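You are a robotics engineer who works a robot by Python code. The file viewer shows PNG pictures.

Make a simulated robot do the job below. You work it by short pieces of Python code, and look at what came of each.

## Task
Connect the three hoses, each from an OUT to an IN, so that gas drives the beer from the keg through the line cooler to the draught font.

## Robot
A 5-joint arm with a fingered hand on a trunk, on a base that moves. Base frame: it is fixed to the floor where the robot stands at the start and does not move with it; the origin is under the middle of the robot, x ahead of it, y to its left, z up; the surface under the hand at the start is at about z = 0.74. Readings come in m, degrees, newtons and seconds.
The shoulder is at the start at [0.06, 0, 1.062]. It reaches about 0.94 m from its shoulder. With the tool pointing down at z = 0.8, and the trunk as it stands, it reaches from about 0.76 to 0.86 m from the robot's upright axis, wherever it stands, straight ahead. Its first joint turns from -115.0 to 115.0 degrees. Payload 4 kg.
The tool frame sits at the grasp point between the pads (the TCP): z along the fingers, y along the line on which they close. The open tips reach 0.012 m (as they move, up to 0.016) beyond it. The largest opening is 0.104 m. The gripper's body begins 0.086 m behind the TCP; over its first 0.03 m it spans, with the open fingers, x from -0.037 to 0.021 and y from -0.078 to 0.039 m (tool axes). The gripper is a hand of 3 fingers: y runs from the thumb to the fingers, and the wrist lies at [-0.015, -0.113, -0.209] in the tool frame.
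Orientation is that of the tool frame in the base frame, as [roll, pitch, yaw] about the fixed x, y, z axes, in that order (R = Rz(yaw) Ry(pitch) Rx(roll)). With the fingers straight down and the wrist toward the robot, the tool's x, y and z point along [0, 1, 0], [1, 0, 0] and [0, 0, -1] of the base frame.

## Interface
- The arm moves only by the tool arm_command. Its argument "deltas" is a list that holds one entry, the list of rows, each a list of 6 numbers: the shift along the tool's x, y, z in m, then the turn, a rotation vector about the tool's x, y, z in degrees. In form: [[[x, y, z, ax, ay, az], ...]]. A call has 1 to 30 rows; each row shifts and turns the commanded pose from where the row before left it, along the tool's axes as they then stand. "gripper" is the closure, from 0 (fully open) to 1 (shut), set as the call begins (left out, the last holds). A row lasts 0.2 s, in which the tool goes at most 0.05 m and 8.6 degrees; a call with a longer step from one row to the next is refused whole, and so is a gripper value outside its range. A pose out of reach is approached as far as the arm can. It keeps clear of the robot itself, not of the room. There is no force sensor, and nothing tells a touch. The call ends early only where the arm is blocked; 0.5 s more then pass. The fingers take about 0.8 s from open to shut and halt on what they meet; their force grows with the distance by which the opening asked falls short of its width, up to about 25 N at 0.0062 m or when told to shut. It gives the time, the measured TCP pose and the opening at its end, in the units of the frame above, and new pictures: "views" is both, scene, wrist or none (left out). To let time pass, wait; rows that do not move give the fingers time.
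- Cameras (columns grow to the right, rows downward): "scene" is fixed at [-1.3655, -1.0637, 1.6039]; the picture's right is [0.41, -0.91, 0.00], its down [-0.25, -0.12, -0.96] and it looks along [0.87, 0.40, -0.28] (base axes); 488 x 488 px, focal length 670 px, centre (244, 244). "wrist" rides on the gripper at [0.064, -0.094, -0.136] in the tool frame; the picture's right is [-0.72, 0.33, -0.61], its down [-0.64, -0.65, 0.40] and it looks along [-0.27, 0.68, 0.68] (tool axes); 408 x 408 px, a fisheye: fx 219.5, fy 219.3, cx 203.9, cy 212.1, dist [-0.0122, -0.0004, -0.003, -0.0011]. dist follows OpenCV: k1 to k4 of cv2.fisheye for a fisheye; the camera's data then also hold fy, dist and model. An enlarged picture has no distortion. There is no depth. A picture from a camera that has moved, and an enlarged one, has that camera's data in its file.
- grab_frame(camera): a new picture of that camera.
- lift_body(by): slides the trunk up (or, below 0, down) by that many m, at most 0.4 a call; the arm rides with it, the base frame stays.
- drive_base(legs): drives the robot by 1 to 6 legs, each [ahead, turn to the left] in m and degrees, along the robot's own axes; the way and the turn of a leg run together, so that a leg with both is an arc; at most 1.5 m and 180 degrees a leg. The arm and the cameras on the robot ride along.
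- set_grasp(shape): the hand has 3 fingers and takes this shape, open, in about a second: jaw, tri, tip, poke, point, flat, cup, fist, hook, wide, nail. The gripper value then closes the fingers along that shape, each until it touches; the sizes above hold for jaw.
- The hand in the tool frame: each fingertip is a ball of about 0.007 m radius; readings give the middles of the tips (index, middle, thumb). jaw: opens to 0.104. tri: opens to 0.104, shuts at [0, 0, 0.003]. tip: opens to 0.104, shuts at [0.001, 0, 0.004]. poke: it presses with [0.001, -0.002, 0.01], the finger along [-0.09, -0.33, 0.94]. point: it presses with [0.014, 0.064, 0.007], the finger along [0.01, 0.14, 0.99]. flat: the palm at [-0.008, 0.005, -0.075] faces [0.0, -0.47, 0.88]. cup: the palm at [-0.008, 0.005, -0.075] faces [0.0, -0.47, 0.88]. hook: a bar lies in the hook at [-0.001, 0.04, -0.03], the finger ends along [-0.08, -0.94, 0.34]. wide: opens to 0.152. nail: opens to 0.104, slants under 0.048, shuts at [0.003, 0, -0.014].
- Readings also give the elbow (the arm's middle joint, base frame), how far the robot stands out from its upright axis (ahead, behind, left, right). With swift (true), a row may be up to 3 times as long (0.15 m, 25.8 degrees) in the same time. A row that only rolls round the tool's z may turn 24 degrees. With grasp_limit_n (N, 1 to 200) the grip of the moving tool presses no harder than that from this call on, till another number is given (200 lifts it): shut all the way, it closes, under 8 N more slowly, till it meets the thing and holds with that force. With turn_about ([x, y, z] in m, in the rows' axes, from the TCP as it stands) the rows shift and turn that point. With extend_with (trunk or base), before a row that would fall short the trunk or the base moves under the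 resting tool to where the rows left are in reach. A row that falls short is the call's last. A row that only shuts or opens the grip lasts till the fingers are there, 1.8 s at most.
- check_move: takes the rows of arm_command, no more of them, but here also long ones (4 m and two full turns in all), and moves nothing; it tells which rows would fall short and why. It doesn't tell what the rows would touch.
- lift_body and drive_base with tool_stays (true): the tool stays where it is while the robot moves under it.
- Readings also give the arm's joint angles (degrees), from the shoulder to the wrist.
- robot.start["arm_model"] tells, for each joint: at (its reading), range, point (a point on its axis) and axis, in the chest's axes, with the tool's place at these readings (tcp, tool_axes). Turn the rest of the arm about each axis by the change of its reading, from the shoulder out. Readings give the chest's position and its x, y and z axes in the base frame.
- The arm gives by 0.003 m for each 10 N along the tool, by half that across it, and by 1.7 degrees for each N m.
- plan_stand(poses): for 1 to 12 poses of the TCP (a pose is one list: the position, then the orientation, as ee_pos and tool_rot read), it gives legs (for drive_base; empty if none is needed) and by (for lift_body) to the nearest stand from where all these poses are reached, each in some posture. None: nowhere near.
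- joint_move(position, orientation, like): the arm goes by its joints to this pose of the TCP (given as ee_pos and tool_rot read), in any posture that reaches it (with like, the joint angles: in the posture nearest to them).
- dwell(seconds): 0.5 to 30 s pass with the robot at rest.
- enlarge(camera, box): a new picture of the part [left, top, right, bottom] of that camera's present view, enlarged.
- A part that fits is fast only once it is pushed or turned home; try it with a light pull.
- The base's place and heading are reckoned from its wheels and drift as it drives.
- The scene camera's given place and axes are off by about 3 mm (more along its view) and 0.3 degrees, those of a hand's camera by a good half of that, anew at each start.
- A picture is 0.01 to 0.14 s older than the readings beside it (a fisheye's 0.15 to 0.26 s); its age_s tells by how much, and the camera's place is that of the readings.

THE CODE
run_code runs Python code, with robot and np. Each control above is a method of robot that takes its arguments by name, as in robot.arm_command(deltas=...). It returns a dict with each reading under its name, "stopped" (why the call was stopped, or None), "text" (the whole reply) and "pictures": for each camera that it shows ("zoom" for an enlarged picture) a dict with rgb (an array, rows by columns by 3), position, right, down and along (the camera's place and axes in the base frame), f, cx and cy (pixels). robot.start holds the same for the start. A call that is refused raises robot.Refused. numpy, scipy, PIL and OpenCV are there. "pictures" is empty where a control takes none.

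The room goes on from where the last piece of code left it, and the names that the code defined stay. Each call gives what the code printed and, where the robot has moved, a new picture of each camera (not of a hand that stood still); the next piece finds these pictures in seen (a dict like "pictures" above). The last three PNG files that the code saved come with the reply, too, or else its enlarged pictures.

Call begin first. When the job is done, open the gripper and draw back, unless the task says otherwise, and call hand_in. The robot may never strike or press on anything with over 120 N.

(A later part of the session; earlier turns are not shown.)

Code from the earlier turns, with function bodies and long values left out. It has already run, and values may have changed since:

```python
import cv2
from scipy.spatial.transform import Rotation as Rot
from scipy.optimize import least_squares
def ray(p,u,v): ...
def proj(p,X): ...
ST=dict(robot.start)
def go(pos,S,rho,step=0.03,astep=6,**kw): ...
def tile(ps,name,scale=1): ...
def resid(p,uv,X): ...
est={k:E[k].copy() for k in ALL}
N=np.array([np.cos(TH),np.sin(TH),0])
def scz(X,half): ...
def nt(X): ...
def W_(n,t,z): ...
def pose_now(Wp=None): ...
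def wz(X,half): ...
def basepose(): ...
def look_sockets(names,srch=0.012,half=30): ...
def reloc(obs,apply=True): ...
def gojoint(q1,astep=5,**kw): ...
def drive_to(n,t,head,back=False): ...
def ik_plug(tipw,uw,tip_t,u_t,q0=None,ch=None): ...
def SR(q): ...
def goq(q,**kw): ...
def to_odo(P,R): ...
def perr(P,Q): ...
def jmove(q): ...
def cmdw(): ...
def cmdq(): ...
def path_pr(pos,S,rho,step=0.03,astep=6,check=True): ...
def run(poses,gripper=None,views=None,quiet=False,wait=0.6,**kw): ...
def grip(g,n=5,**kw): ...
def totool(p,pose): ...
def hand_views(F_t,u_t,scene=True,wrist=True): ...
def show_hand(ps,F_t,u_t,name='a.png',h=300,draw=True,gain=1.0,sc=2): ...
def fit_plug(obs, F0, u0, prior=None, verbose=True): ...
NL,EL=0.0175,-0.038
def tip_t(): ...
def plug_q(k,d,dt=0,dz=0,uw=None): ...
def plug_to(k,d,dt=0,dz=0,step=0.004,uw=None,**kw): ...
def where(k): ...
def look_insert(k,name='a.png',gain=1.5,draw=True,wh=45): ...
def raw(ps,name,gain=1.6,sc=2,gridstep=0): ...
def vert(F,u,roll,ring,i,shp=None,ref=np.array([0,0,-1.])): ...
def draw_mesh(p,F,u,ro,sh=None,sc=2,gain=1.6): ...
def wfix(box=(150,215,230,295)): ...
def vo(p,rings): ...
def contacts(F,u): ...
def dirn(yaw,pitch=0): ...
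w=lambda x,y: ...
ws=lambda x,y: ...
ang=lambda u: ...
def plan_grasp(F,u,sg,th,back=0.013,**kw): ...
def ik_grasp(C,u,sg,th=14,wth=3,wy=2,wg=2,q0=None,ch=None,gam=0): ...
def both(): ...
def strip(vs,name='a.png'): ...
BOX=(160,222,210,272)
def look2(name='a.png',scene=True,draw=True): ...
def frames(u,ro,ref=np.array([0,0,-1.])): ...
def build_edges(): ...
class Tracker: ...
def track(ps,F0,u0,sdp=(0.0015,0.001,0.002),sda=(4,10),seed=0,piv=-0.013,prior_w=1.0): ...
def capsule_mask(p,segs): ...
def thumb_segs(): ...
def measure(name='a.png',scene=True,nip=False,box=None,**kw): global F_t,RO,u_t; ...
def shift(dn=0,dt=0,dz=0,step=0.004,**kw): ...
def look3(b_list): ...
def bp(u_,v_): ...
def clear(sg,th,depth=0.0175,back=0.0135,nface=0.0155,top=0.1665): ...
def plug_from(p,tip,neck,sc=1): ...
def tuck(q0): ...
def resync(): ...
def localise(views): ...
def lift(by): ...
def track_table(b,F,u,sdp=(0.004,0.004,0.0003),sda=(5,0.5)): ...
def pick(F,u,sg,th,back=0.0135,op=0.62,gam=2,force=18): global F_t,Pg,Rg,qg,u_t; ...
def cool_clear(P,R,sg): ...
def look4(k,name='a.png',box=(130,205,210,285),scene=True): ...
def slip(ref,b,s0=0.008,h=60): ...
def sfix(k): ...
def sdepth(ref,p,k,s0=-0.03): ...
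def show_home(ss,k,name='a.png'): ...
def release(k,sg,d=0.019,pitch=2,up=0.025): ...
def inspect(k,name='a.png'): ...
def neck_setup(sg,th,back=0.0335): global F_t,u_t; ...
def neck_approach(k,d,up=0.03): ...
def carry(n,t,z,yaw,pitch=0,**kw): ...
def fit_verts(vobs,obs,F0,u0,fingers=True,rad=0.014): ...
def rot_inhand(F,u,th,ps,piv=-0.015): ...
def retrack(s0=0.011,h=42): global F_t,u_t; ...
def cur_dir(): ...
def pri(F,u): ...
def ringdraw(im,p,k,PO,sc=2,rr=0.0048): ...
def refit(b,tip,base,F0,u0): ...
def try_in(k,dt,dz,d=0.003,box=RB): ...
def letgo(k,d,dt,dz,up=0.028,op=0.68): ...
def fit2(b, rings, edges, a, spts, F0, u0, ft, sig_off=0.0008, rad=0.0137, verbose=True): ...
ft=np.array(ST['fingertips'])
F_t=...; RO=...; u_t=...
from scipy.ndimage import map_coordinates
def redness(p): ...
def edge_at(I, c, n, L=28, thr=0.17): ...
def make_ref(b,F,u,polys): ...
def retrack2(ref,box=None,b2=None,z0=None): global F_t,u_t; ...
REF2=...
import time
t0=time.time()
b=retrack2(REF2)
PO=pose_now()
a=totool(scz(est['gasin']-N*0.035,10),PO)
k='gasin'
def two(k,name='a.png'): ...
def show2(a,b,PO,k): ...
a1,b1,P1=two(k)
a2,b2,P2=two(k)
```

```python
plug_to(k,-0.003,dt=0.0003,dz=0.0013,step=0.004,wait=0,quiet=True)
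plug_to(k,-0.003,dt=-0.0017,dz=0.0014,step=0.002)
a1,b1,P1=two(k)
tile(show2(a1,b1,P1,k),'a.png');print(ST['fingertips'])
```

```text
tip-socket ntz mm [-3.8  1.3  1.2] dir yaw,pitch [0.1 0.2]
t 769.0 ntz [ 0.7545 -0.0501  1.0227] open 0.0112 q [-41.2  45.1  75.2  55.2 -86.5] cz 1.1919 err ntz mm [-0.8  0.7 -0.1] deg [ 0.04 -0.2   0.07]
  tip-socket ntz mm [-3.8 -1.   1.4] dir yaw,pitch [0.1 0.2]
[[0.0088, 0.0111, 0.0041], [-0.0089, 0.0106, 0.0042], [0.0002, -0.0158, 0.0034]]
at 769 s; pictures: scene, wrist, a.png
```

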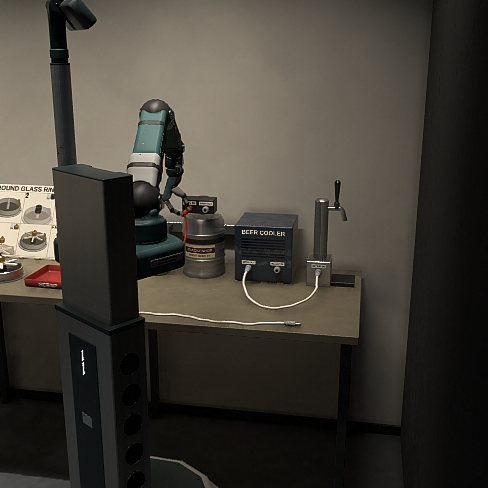

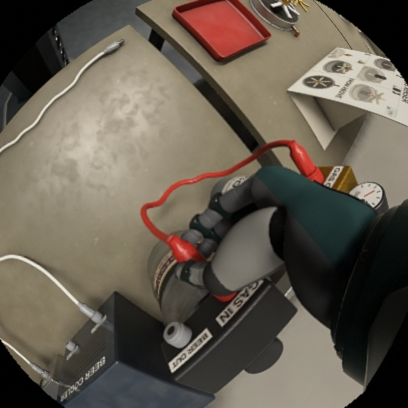

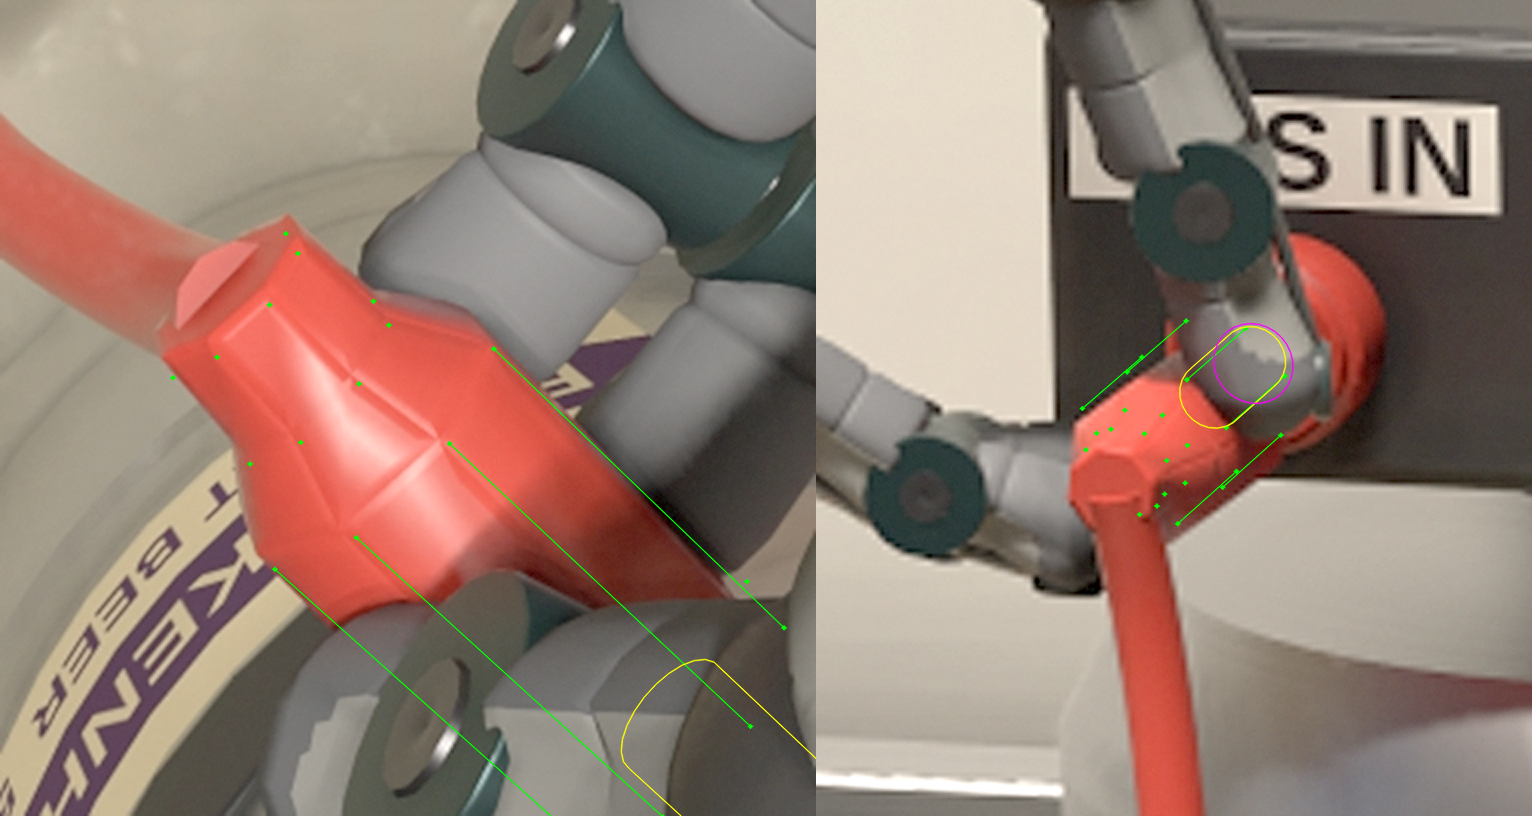

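```python
PO=pose_now();b=wfix(BOX);a=totool(scz(est[k]-N*0.03,5),PO)
raw([b,a],'a.png',sc=2,gain=1.3)
```

```text
at 769 s; pictures: a.png
```

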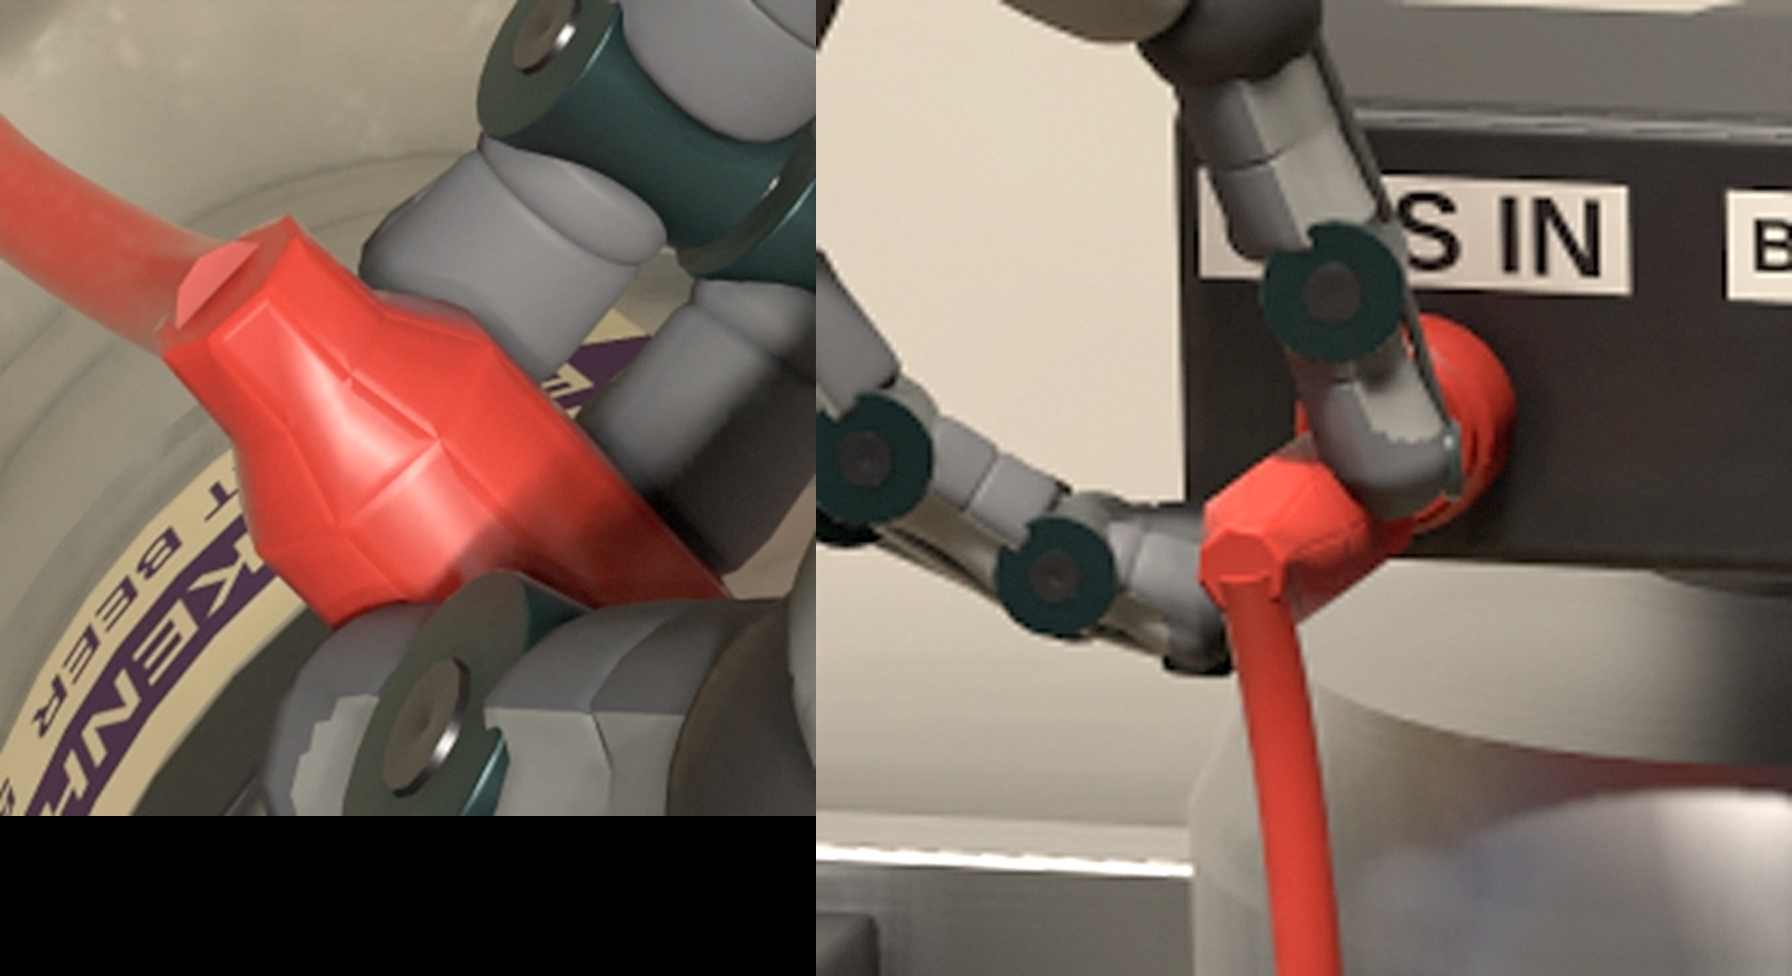

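```python
ft=np.array(ST['fingertips'])
F1,u1,ro1=fit2(b,[[(167,358),(214,338),(266,297),(296,245)],[(236,447),(291,432),(351,376),(382,312)],[(259,556),(338,529),(438,439),(492,345)]],[(0,(330,627)),(1,(408,597)),(3,(728,597))],a,[((427,569),EL,.0003),((465,537),-0.0263,.0006)],F_t,u_t,ft,sig_off=0.001)
contacts(F1,u1)
P,R=PO
print('tip',nt(P+R@(F1+NL*u1)-est[k])*1000,'dir',np.degrees(nt(R@u1)))
for F_,u_ in ((F1,u1),):
    for s_,xy in ((EL,(427,569)),(-0.0263,(465,537))): print('scene minus model mm',np.round(nt(R@-resid(a,w(*xy),F_+s_*u_))*1000,1))
tile([draw_mesh(b,F1,u1,ro1),ringdraw(draw_mesh(a,F1,u1,ro1),a,k,PO)],'a.png')
```

```text
cost 7.5 F [-0.0143 -0.0038  0.0063] u [-0.9913 -0.0476  0.1227] th,psi [ 7.1 -2.7] roll 20.9 tip [-0.0316 -0.0046  0.0085] off [ 0.4  1.  -0.1] sd [0.3 0.5 0.7 0.7 1.4]
index s -23.8 radial 13.8 [-0.6 13.7  0.7]
middle s -6.3 radial 14.1 [-0.8 14.1 -1.3]
thumb s -14.1 radial 12.8 [  0.5 -12.7  -1.2]
tip [-4.1988 -2.7128  0.3906] dir [57.2521 -2.192   0.4504]
scene minus model mm [-0.5  1.  -0.8]
scene minus model mm [-0.1  0.3  0.1]
at 769 s; pictures: a.png
```

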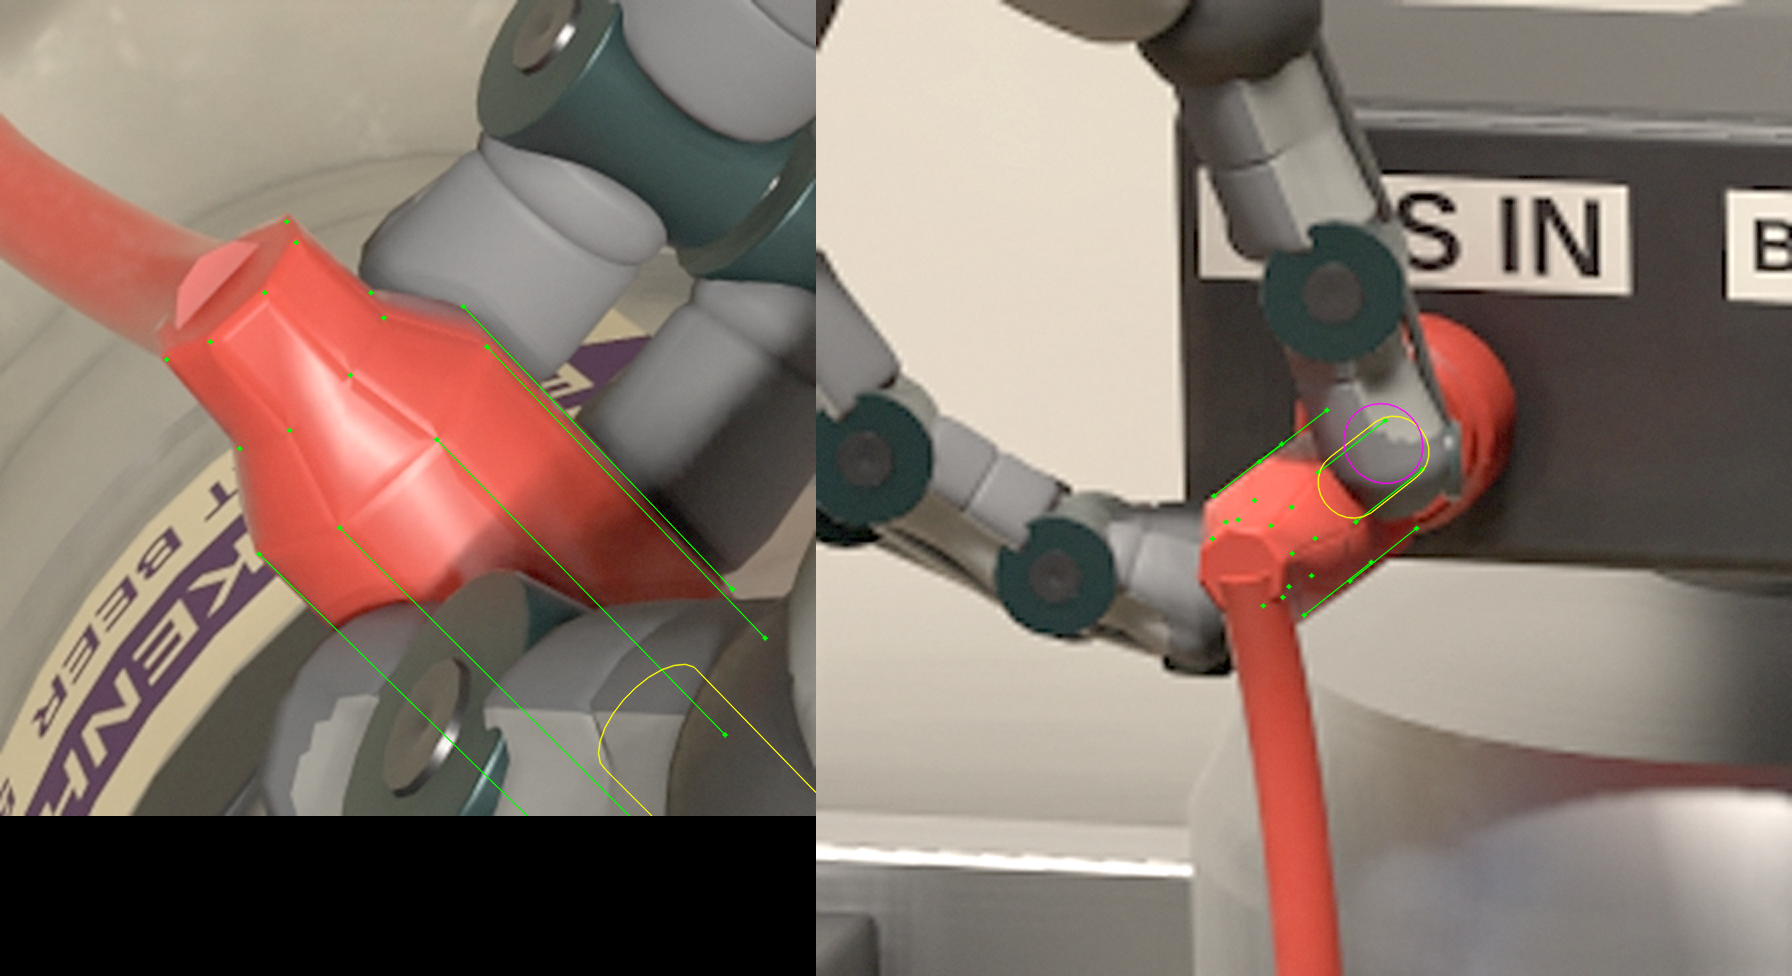

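```python
F_t,u_t,RO=F1,u1,ro1
plug_to(k,-0.002,dt=-0.001,dz=0.0007,step=0.002)
a1,b1,P1=two(k)
plug_to(k,0.0045,dt=-0.001,dz=0.0007,step=0.0025)
a2,b2,P2=two(k)
tile(show2(a1,b1,P1,k),'a.png');tile(show2(a2,b2,P2,k),'b.png');print(ST['fingertips'])
```

```text
t 770.5 ntz [ 0.7546 -0.0505  1.0223] open 0.0113 q [-41.3  45.5  74.5  56.1 -88.4] cz 1.1919 err ntz mm [-1.1  0.1 -0.8] deg [ 0.01  0.08 -0.17]
  tip-socket ntz mm [-3.1 -1.  -0.2] dir yaw,pitch [-0.2 -0.1]
t 772.1 ntz [ 0.7579 -0.0496  1.0224] open 0.0113 q [-41.2  46.5  72.8  57.  -88.5] cz 1.1918 err ntz mm [-4.5 -0.1 -1. ] deg [-0.06  0.25 -0.12]
  tip-socket ntz mm [-0.  -1.1 -0.5] dir yaw,pitch [-0.1 -0.3]
[[0.0088, 0.0111, 0.0041], [-0.0089, 0.0106, 0.0042], [0.0003, -0.0156, 0.0032]]
at 772 s; pictures: scene, wrist, a.png, b.png
```

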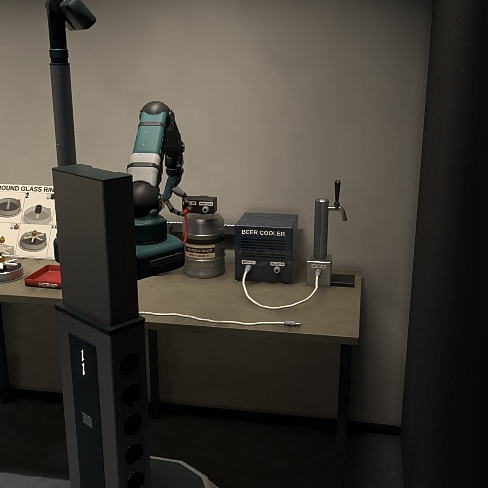

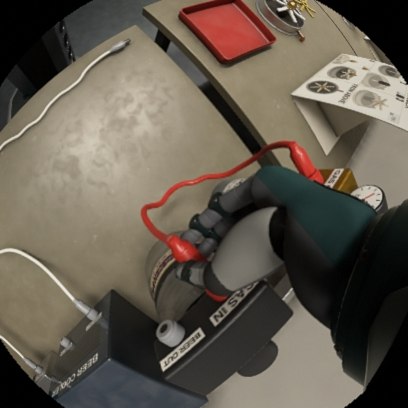

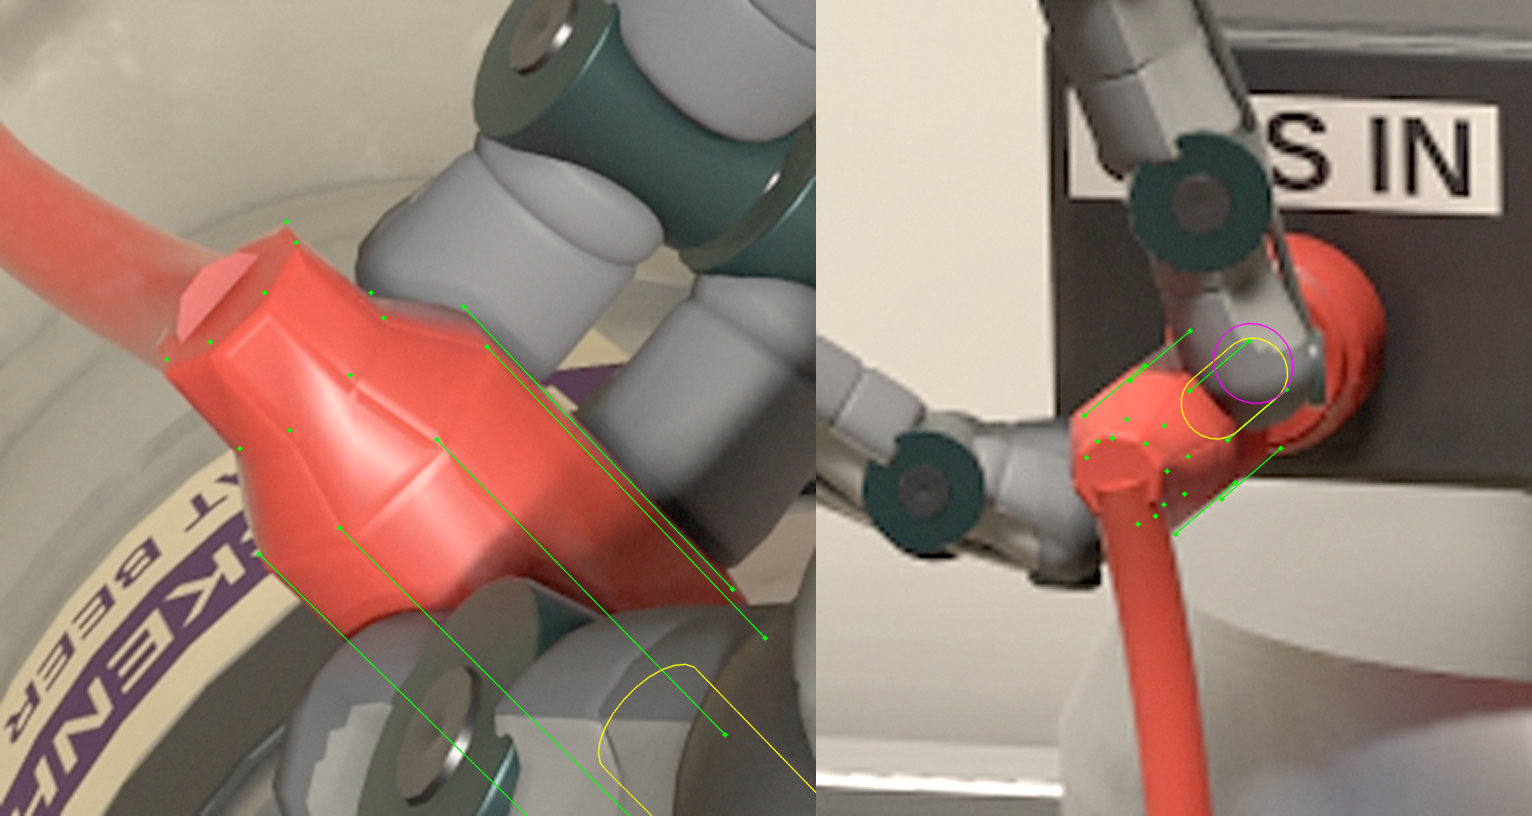

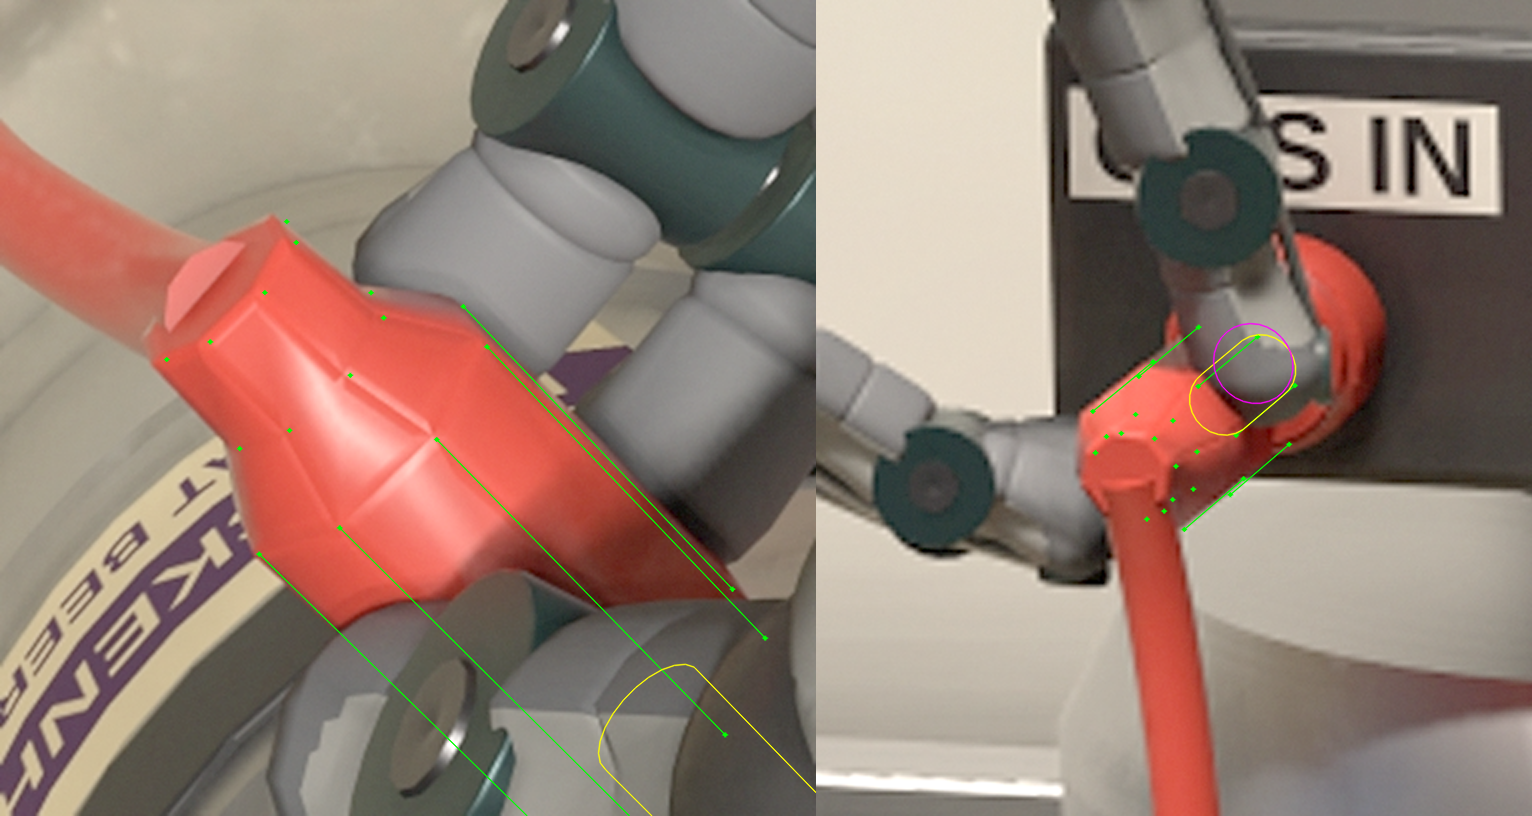

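```python
plug_to(k,-0.003,dt=-0.001,dz=0.0007,step=0.004,wait=0,quiet=True)
plug_to(k,-0.002,dt=-0.0028,dz=0.0017,step=0.002,wait=2.0)
PO=pose_now();b=wfix(BOX);a=totool(scz(est[k]-N*0.03,5),PO)
raw([b,a],'a.png',sc=2,gain=1.3);tile(show2(a,b,PO,k),'b.png');print(ST['fingertips'])
```

```text
tip-socket ntz mm [-3.6 -1.2 -0.2] dir yaw,pitch [-0.1 -0. ]
t 775.6 ntz [ 0.754  -0.0527  1.023 ] open 0.0111 q [-41.2  45.3  74.8  56.  -88.6] cz 1.1909 err ntz mm [-2.  -0.  -1.3] deg [-0.01  0.1  -0.08]
  tip-socket ntz mm [-4.  -2.9  0.4] dir yaw,pitch [-0.1 -0.1]
[[0.0088, 0.0111, 0.0041], [-0.0089, 0.0106, 0.0042], [-0.0003, -0.0157, 0.0024]]
at 776 s; pictures: scene, wrist, a.png, b.png
```

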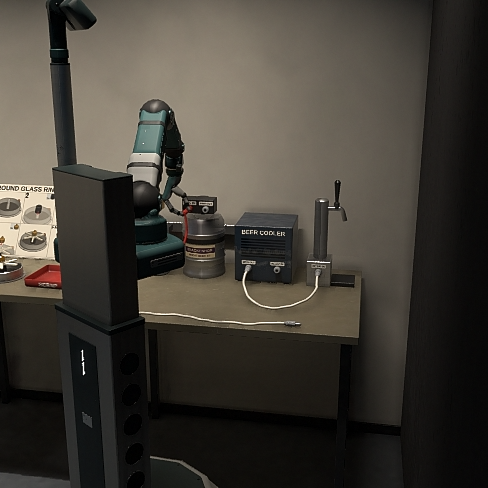

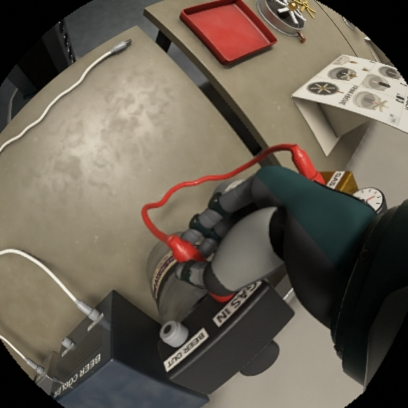

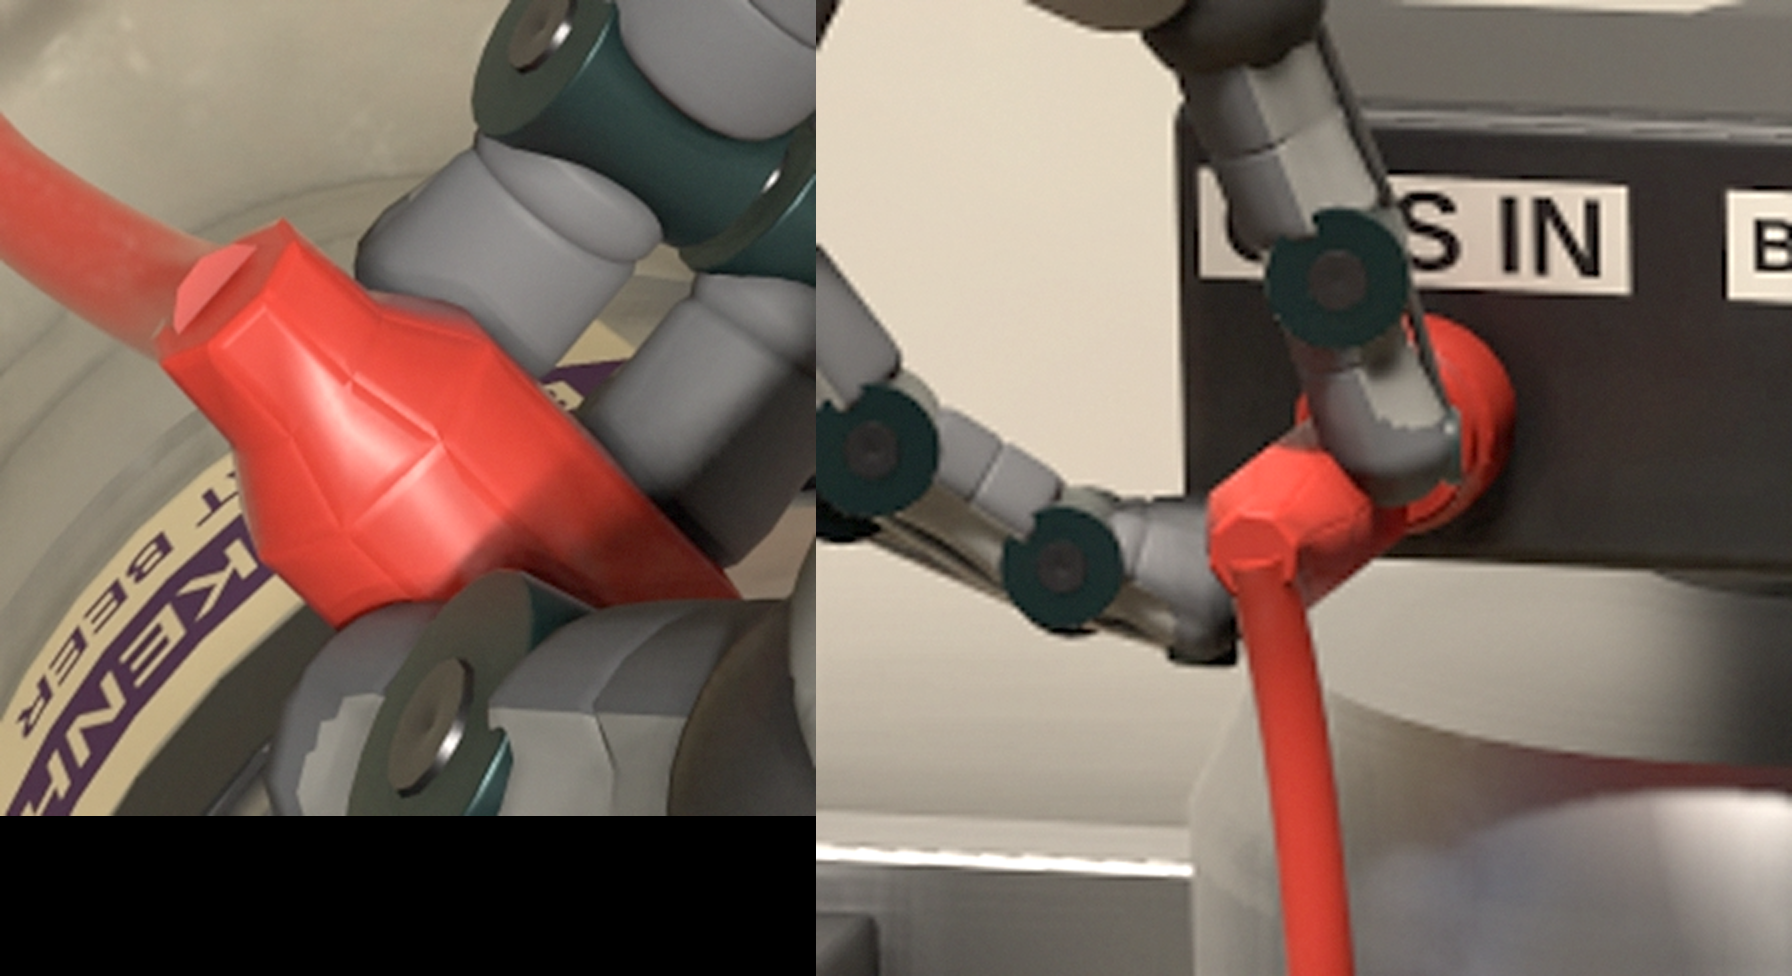

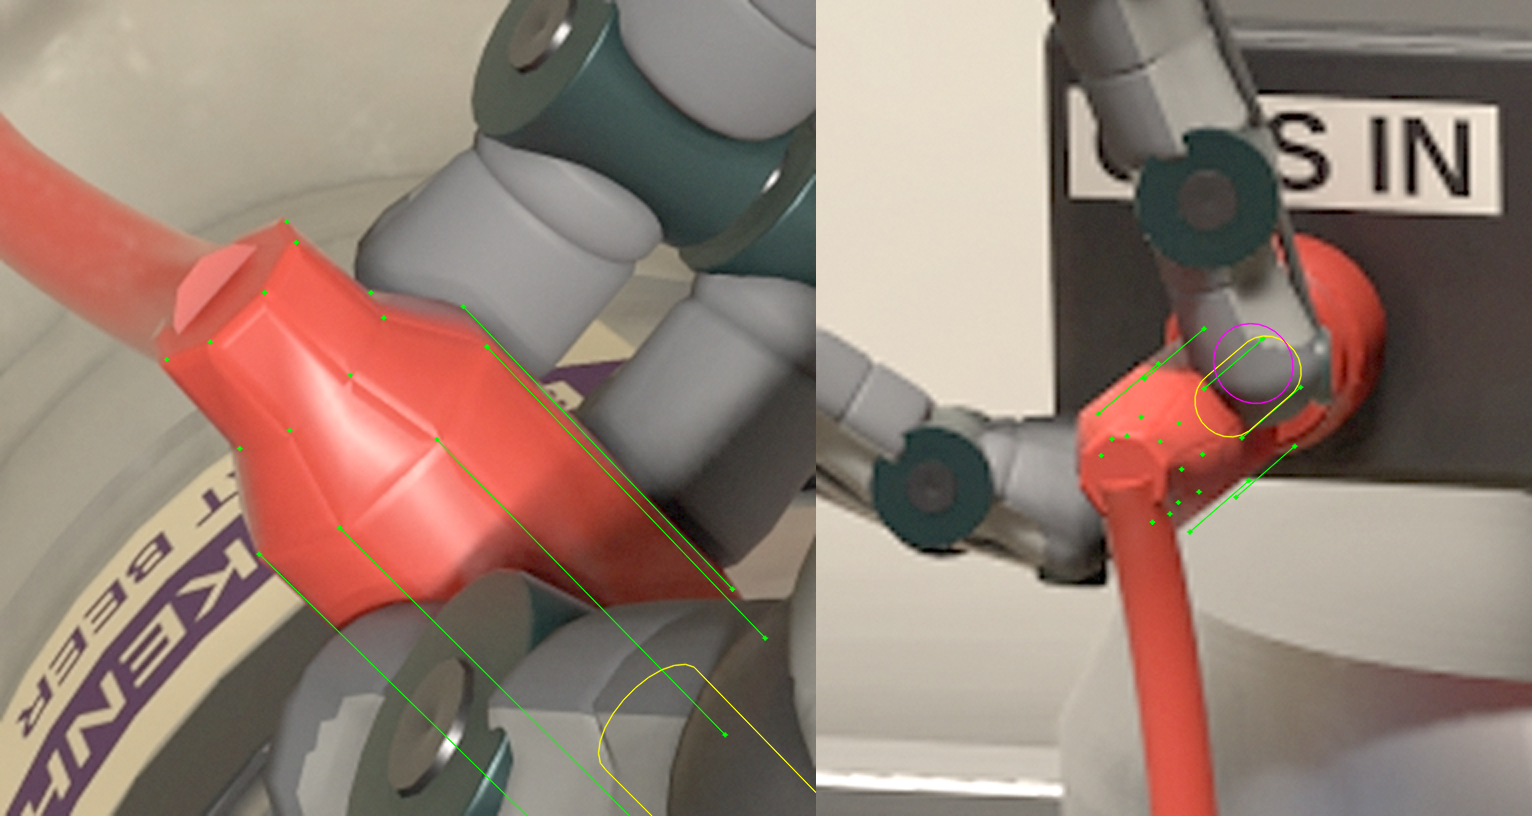

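```python
plug_to(k,0.006,dt=-0.0024,dz=0.0017,step=0.002)
a2,b2,P2=two(k)
tile(show2(a2,b2,P2,k),'b.png');print(ST['fingertips'])
```

```text
t 777.5 ntz [ 0.7624 -0.0503  1.0232] open 0.011 q [-41.2  46.8  72.   57.3 -88.6] cz 1.1909 err ntz mm [-1.5  1.1 -1.2] deg [ 0.03  0.03 -0.12]
  tip-socket ntz mm [ 4.5 -1.4  0.5] dir yaw,pitch [-0.1 -0. ]
[[0.0088, 0.0111, 0.0041], [-0.0089, 0.0106, 0.0042], [0.0006, -0.0154, 0.0031]]
at 777 s; pictures: scene, wrist, b.png
```

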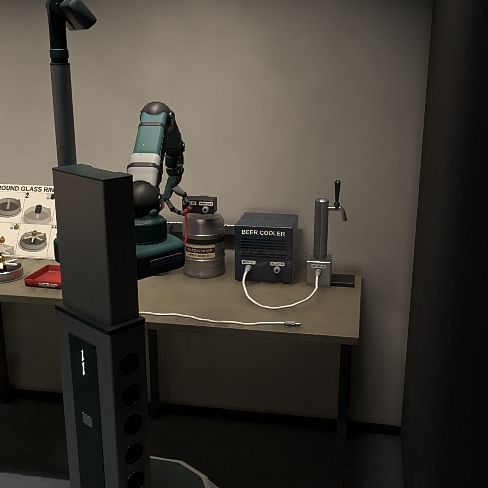

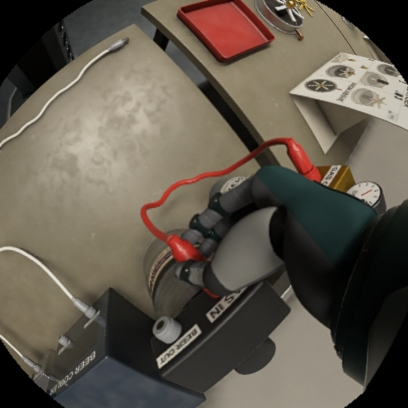

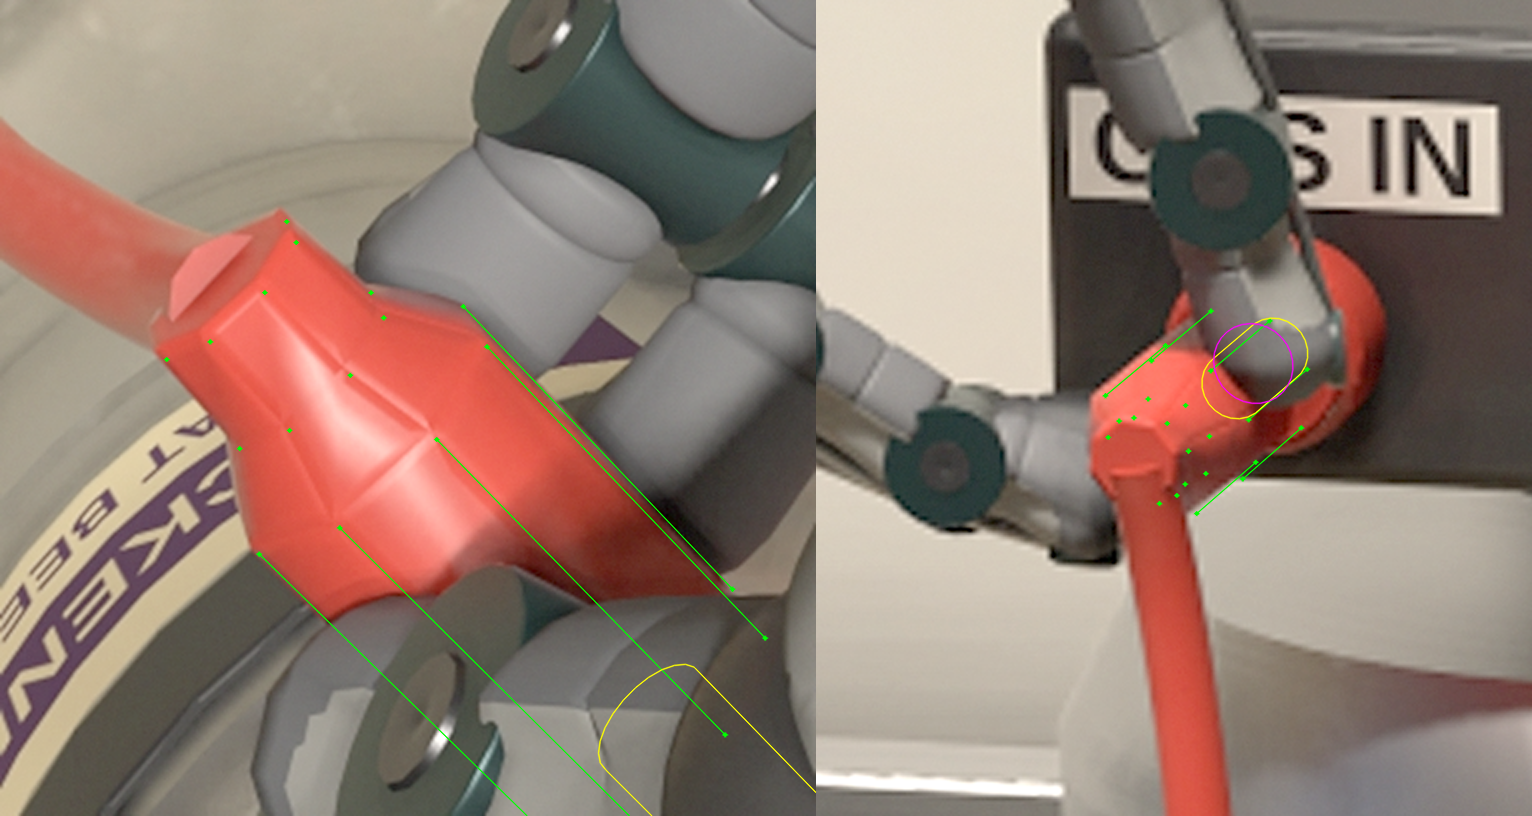

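```python
plug_to(k,0.014,dt=-0.0022,dz=0.001,step=0.002)
a1,b1,P1=two(k)
plug_to(k,0.021,dt=-0.0022,dz=0.001,step=0.002)
a2,b2,P2=two(k)
tile(show2(a1,b1,P1,k),'a.png');tile(show2(a2,b2,P2,k),'b.png');print(ST['fingertips'])
```

```text
t 779.4 ntz [ 0.768  -0.0523  1.0241] open 0.011 q [-41.   48.   69.6  58.5 -88.7] cz 1.1924 err ntz mm [-3.  -0.5  0.8] deg [-0.02  0.09 -0.1 ]
  tip-socket ntz mm [11.  -2.8  1.8] dir yaw,pitch [-0.1 -0.1]
t 780.9 ntz [ 0.7725 -0.051   1.0228] open 0.011 q [-40.9  49.1  67.7  59.6 -88.8] cz 1.1929 err ntz mm [-6.6  0.5  0.8] deg [-0.08  0.32 -0.16]
  tip-socket ntz mm [14.4 -1.8  1.6] dir yaw,pitch [-0.2 -0.3]
[[0.01, 0.0119, 0.0036], [-0.008, 0.0105, 0.0039], [0.0005, -0.0147, 0.0031]]
at 781 s; pictures: scene, wrist, a.png, b.png
```

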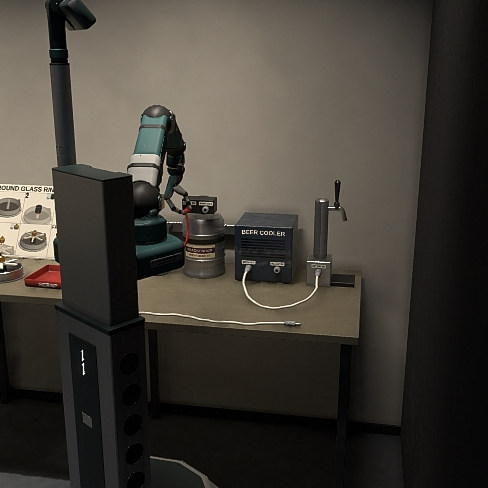

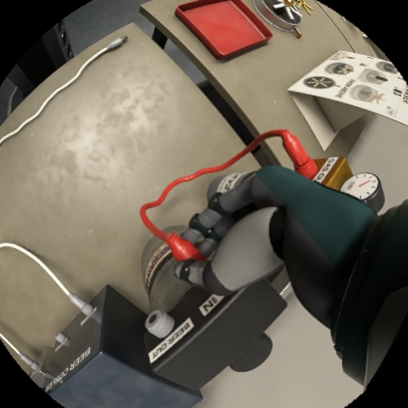

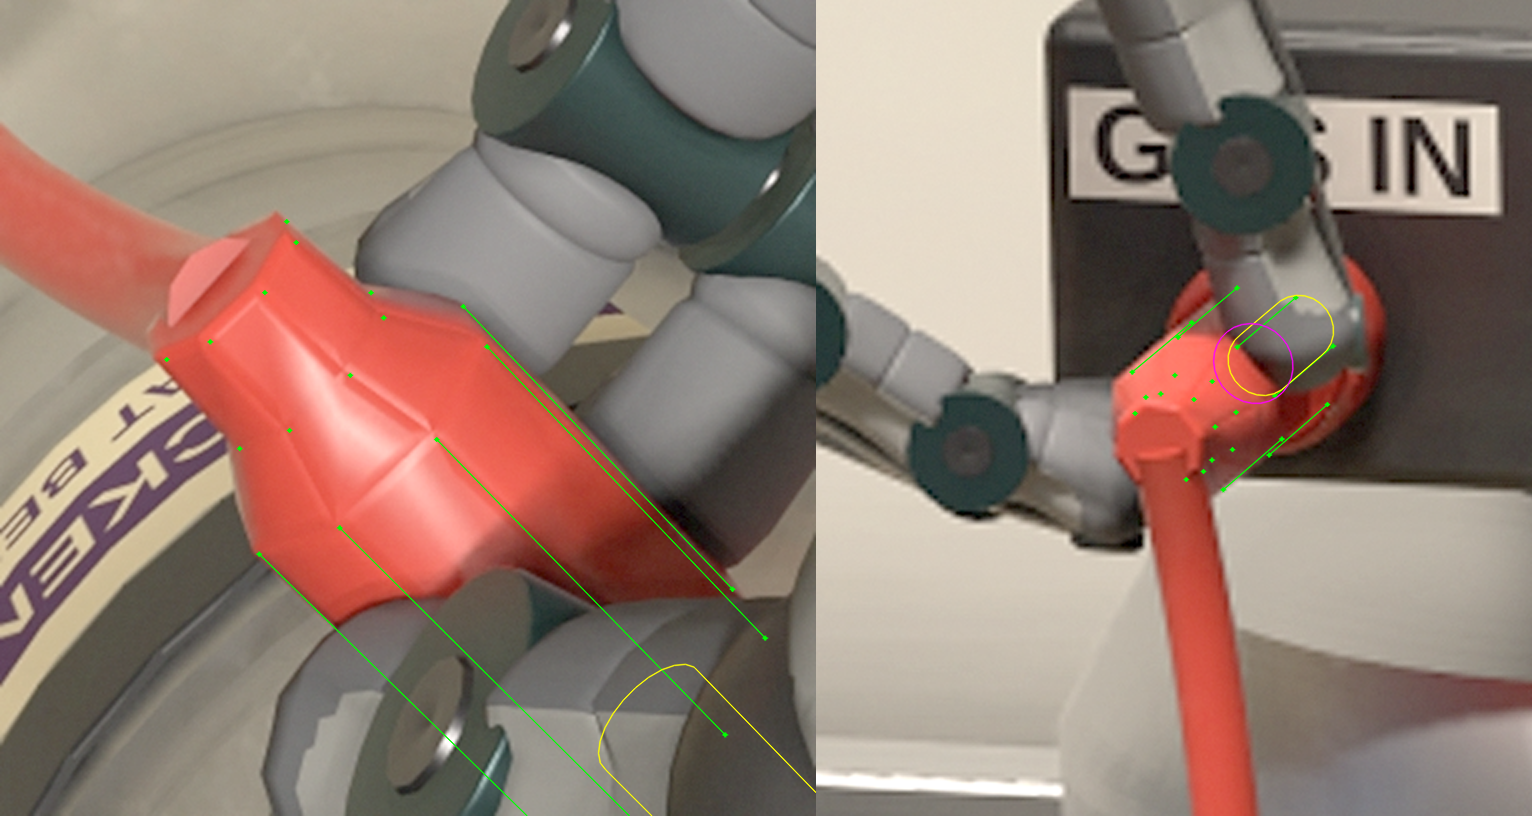

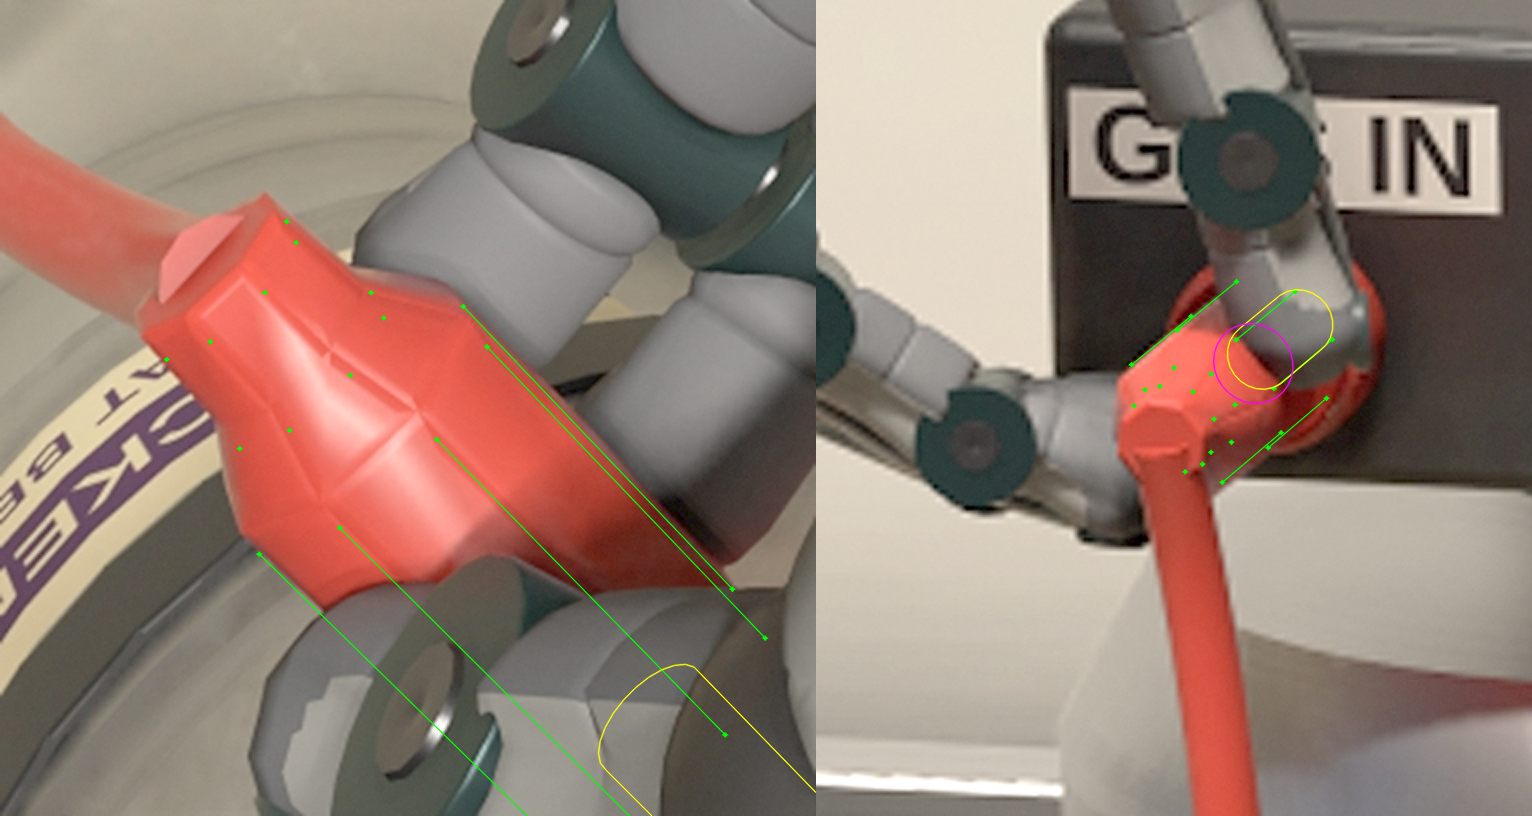

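```python
plug_to(k,0.0215,dt=-0.0012,dz=-0.0001,step=0.002)
a1,b1,P1=two(k)
plug_to(k,0.0255,dt=-0.0012,dz=-0.0001,step=0.002)
a2,b2,P2=two(k)
tile(show2(a1,b1,P1,k),'a.png');tile(show2(a2,b2,P2,k),'b.png');print(ST['fingertips'])
```

```text
t 782.2 ntz [ 0.7735 -0.0505  1.0224] open 0.0111 q [-41.   49.4  67.4  59.7 -88.6] cz 1.1929 err ntz mm [-6.4 -0.3  1. ] deg [ 0.01  0.3  -0.23]
  tip-socket ntz mm [15.1 -1.6  0.8] dir yaw,pitch [-0.2 -0.3]
t 783.5 ntz [ 0.7774 -0.0508  1.0221] open 0.0106 q [-41.   50.2  65.9  60.3 -88.7] cz 1.1929 err ntz mm [-6.5 -0.4  1.1] deg [-0.05  0.26 -0.16]
  tip-socket ntz mm [19.  -1.7  0.9] dir yaw,pitch [-0.2 -0.3]
[[0.0086, 0.0113, 0.0041], [-0.009, 0.0115, 0.0042], [0.0005, -0.0147, 0.0031]]
at 784 s; pictures: scene, wrist, a.png, b.png
```

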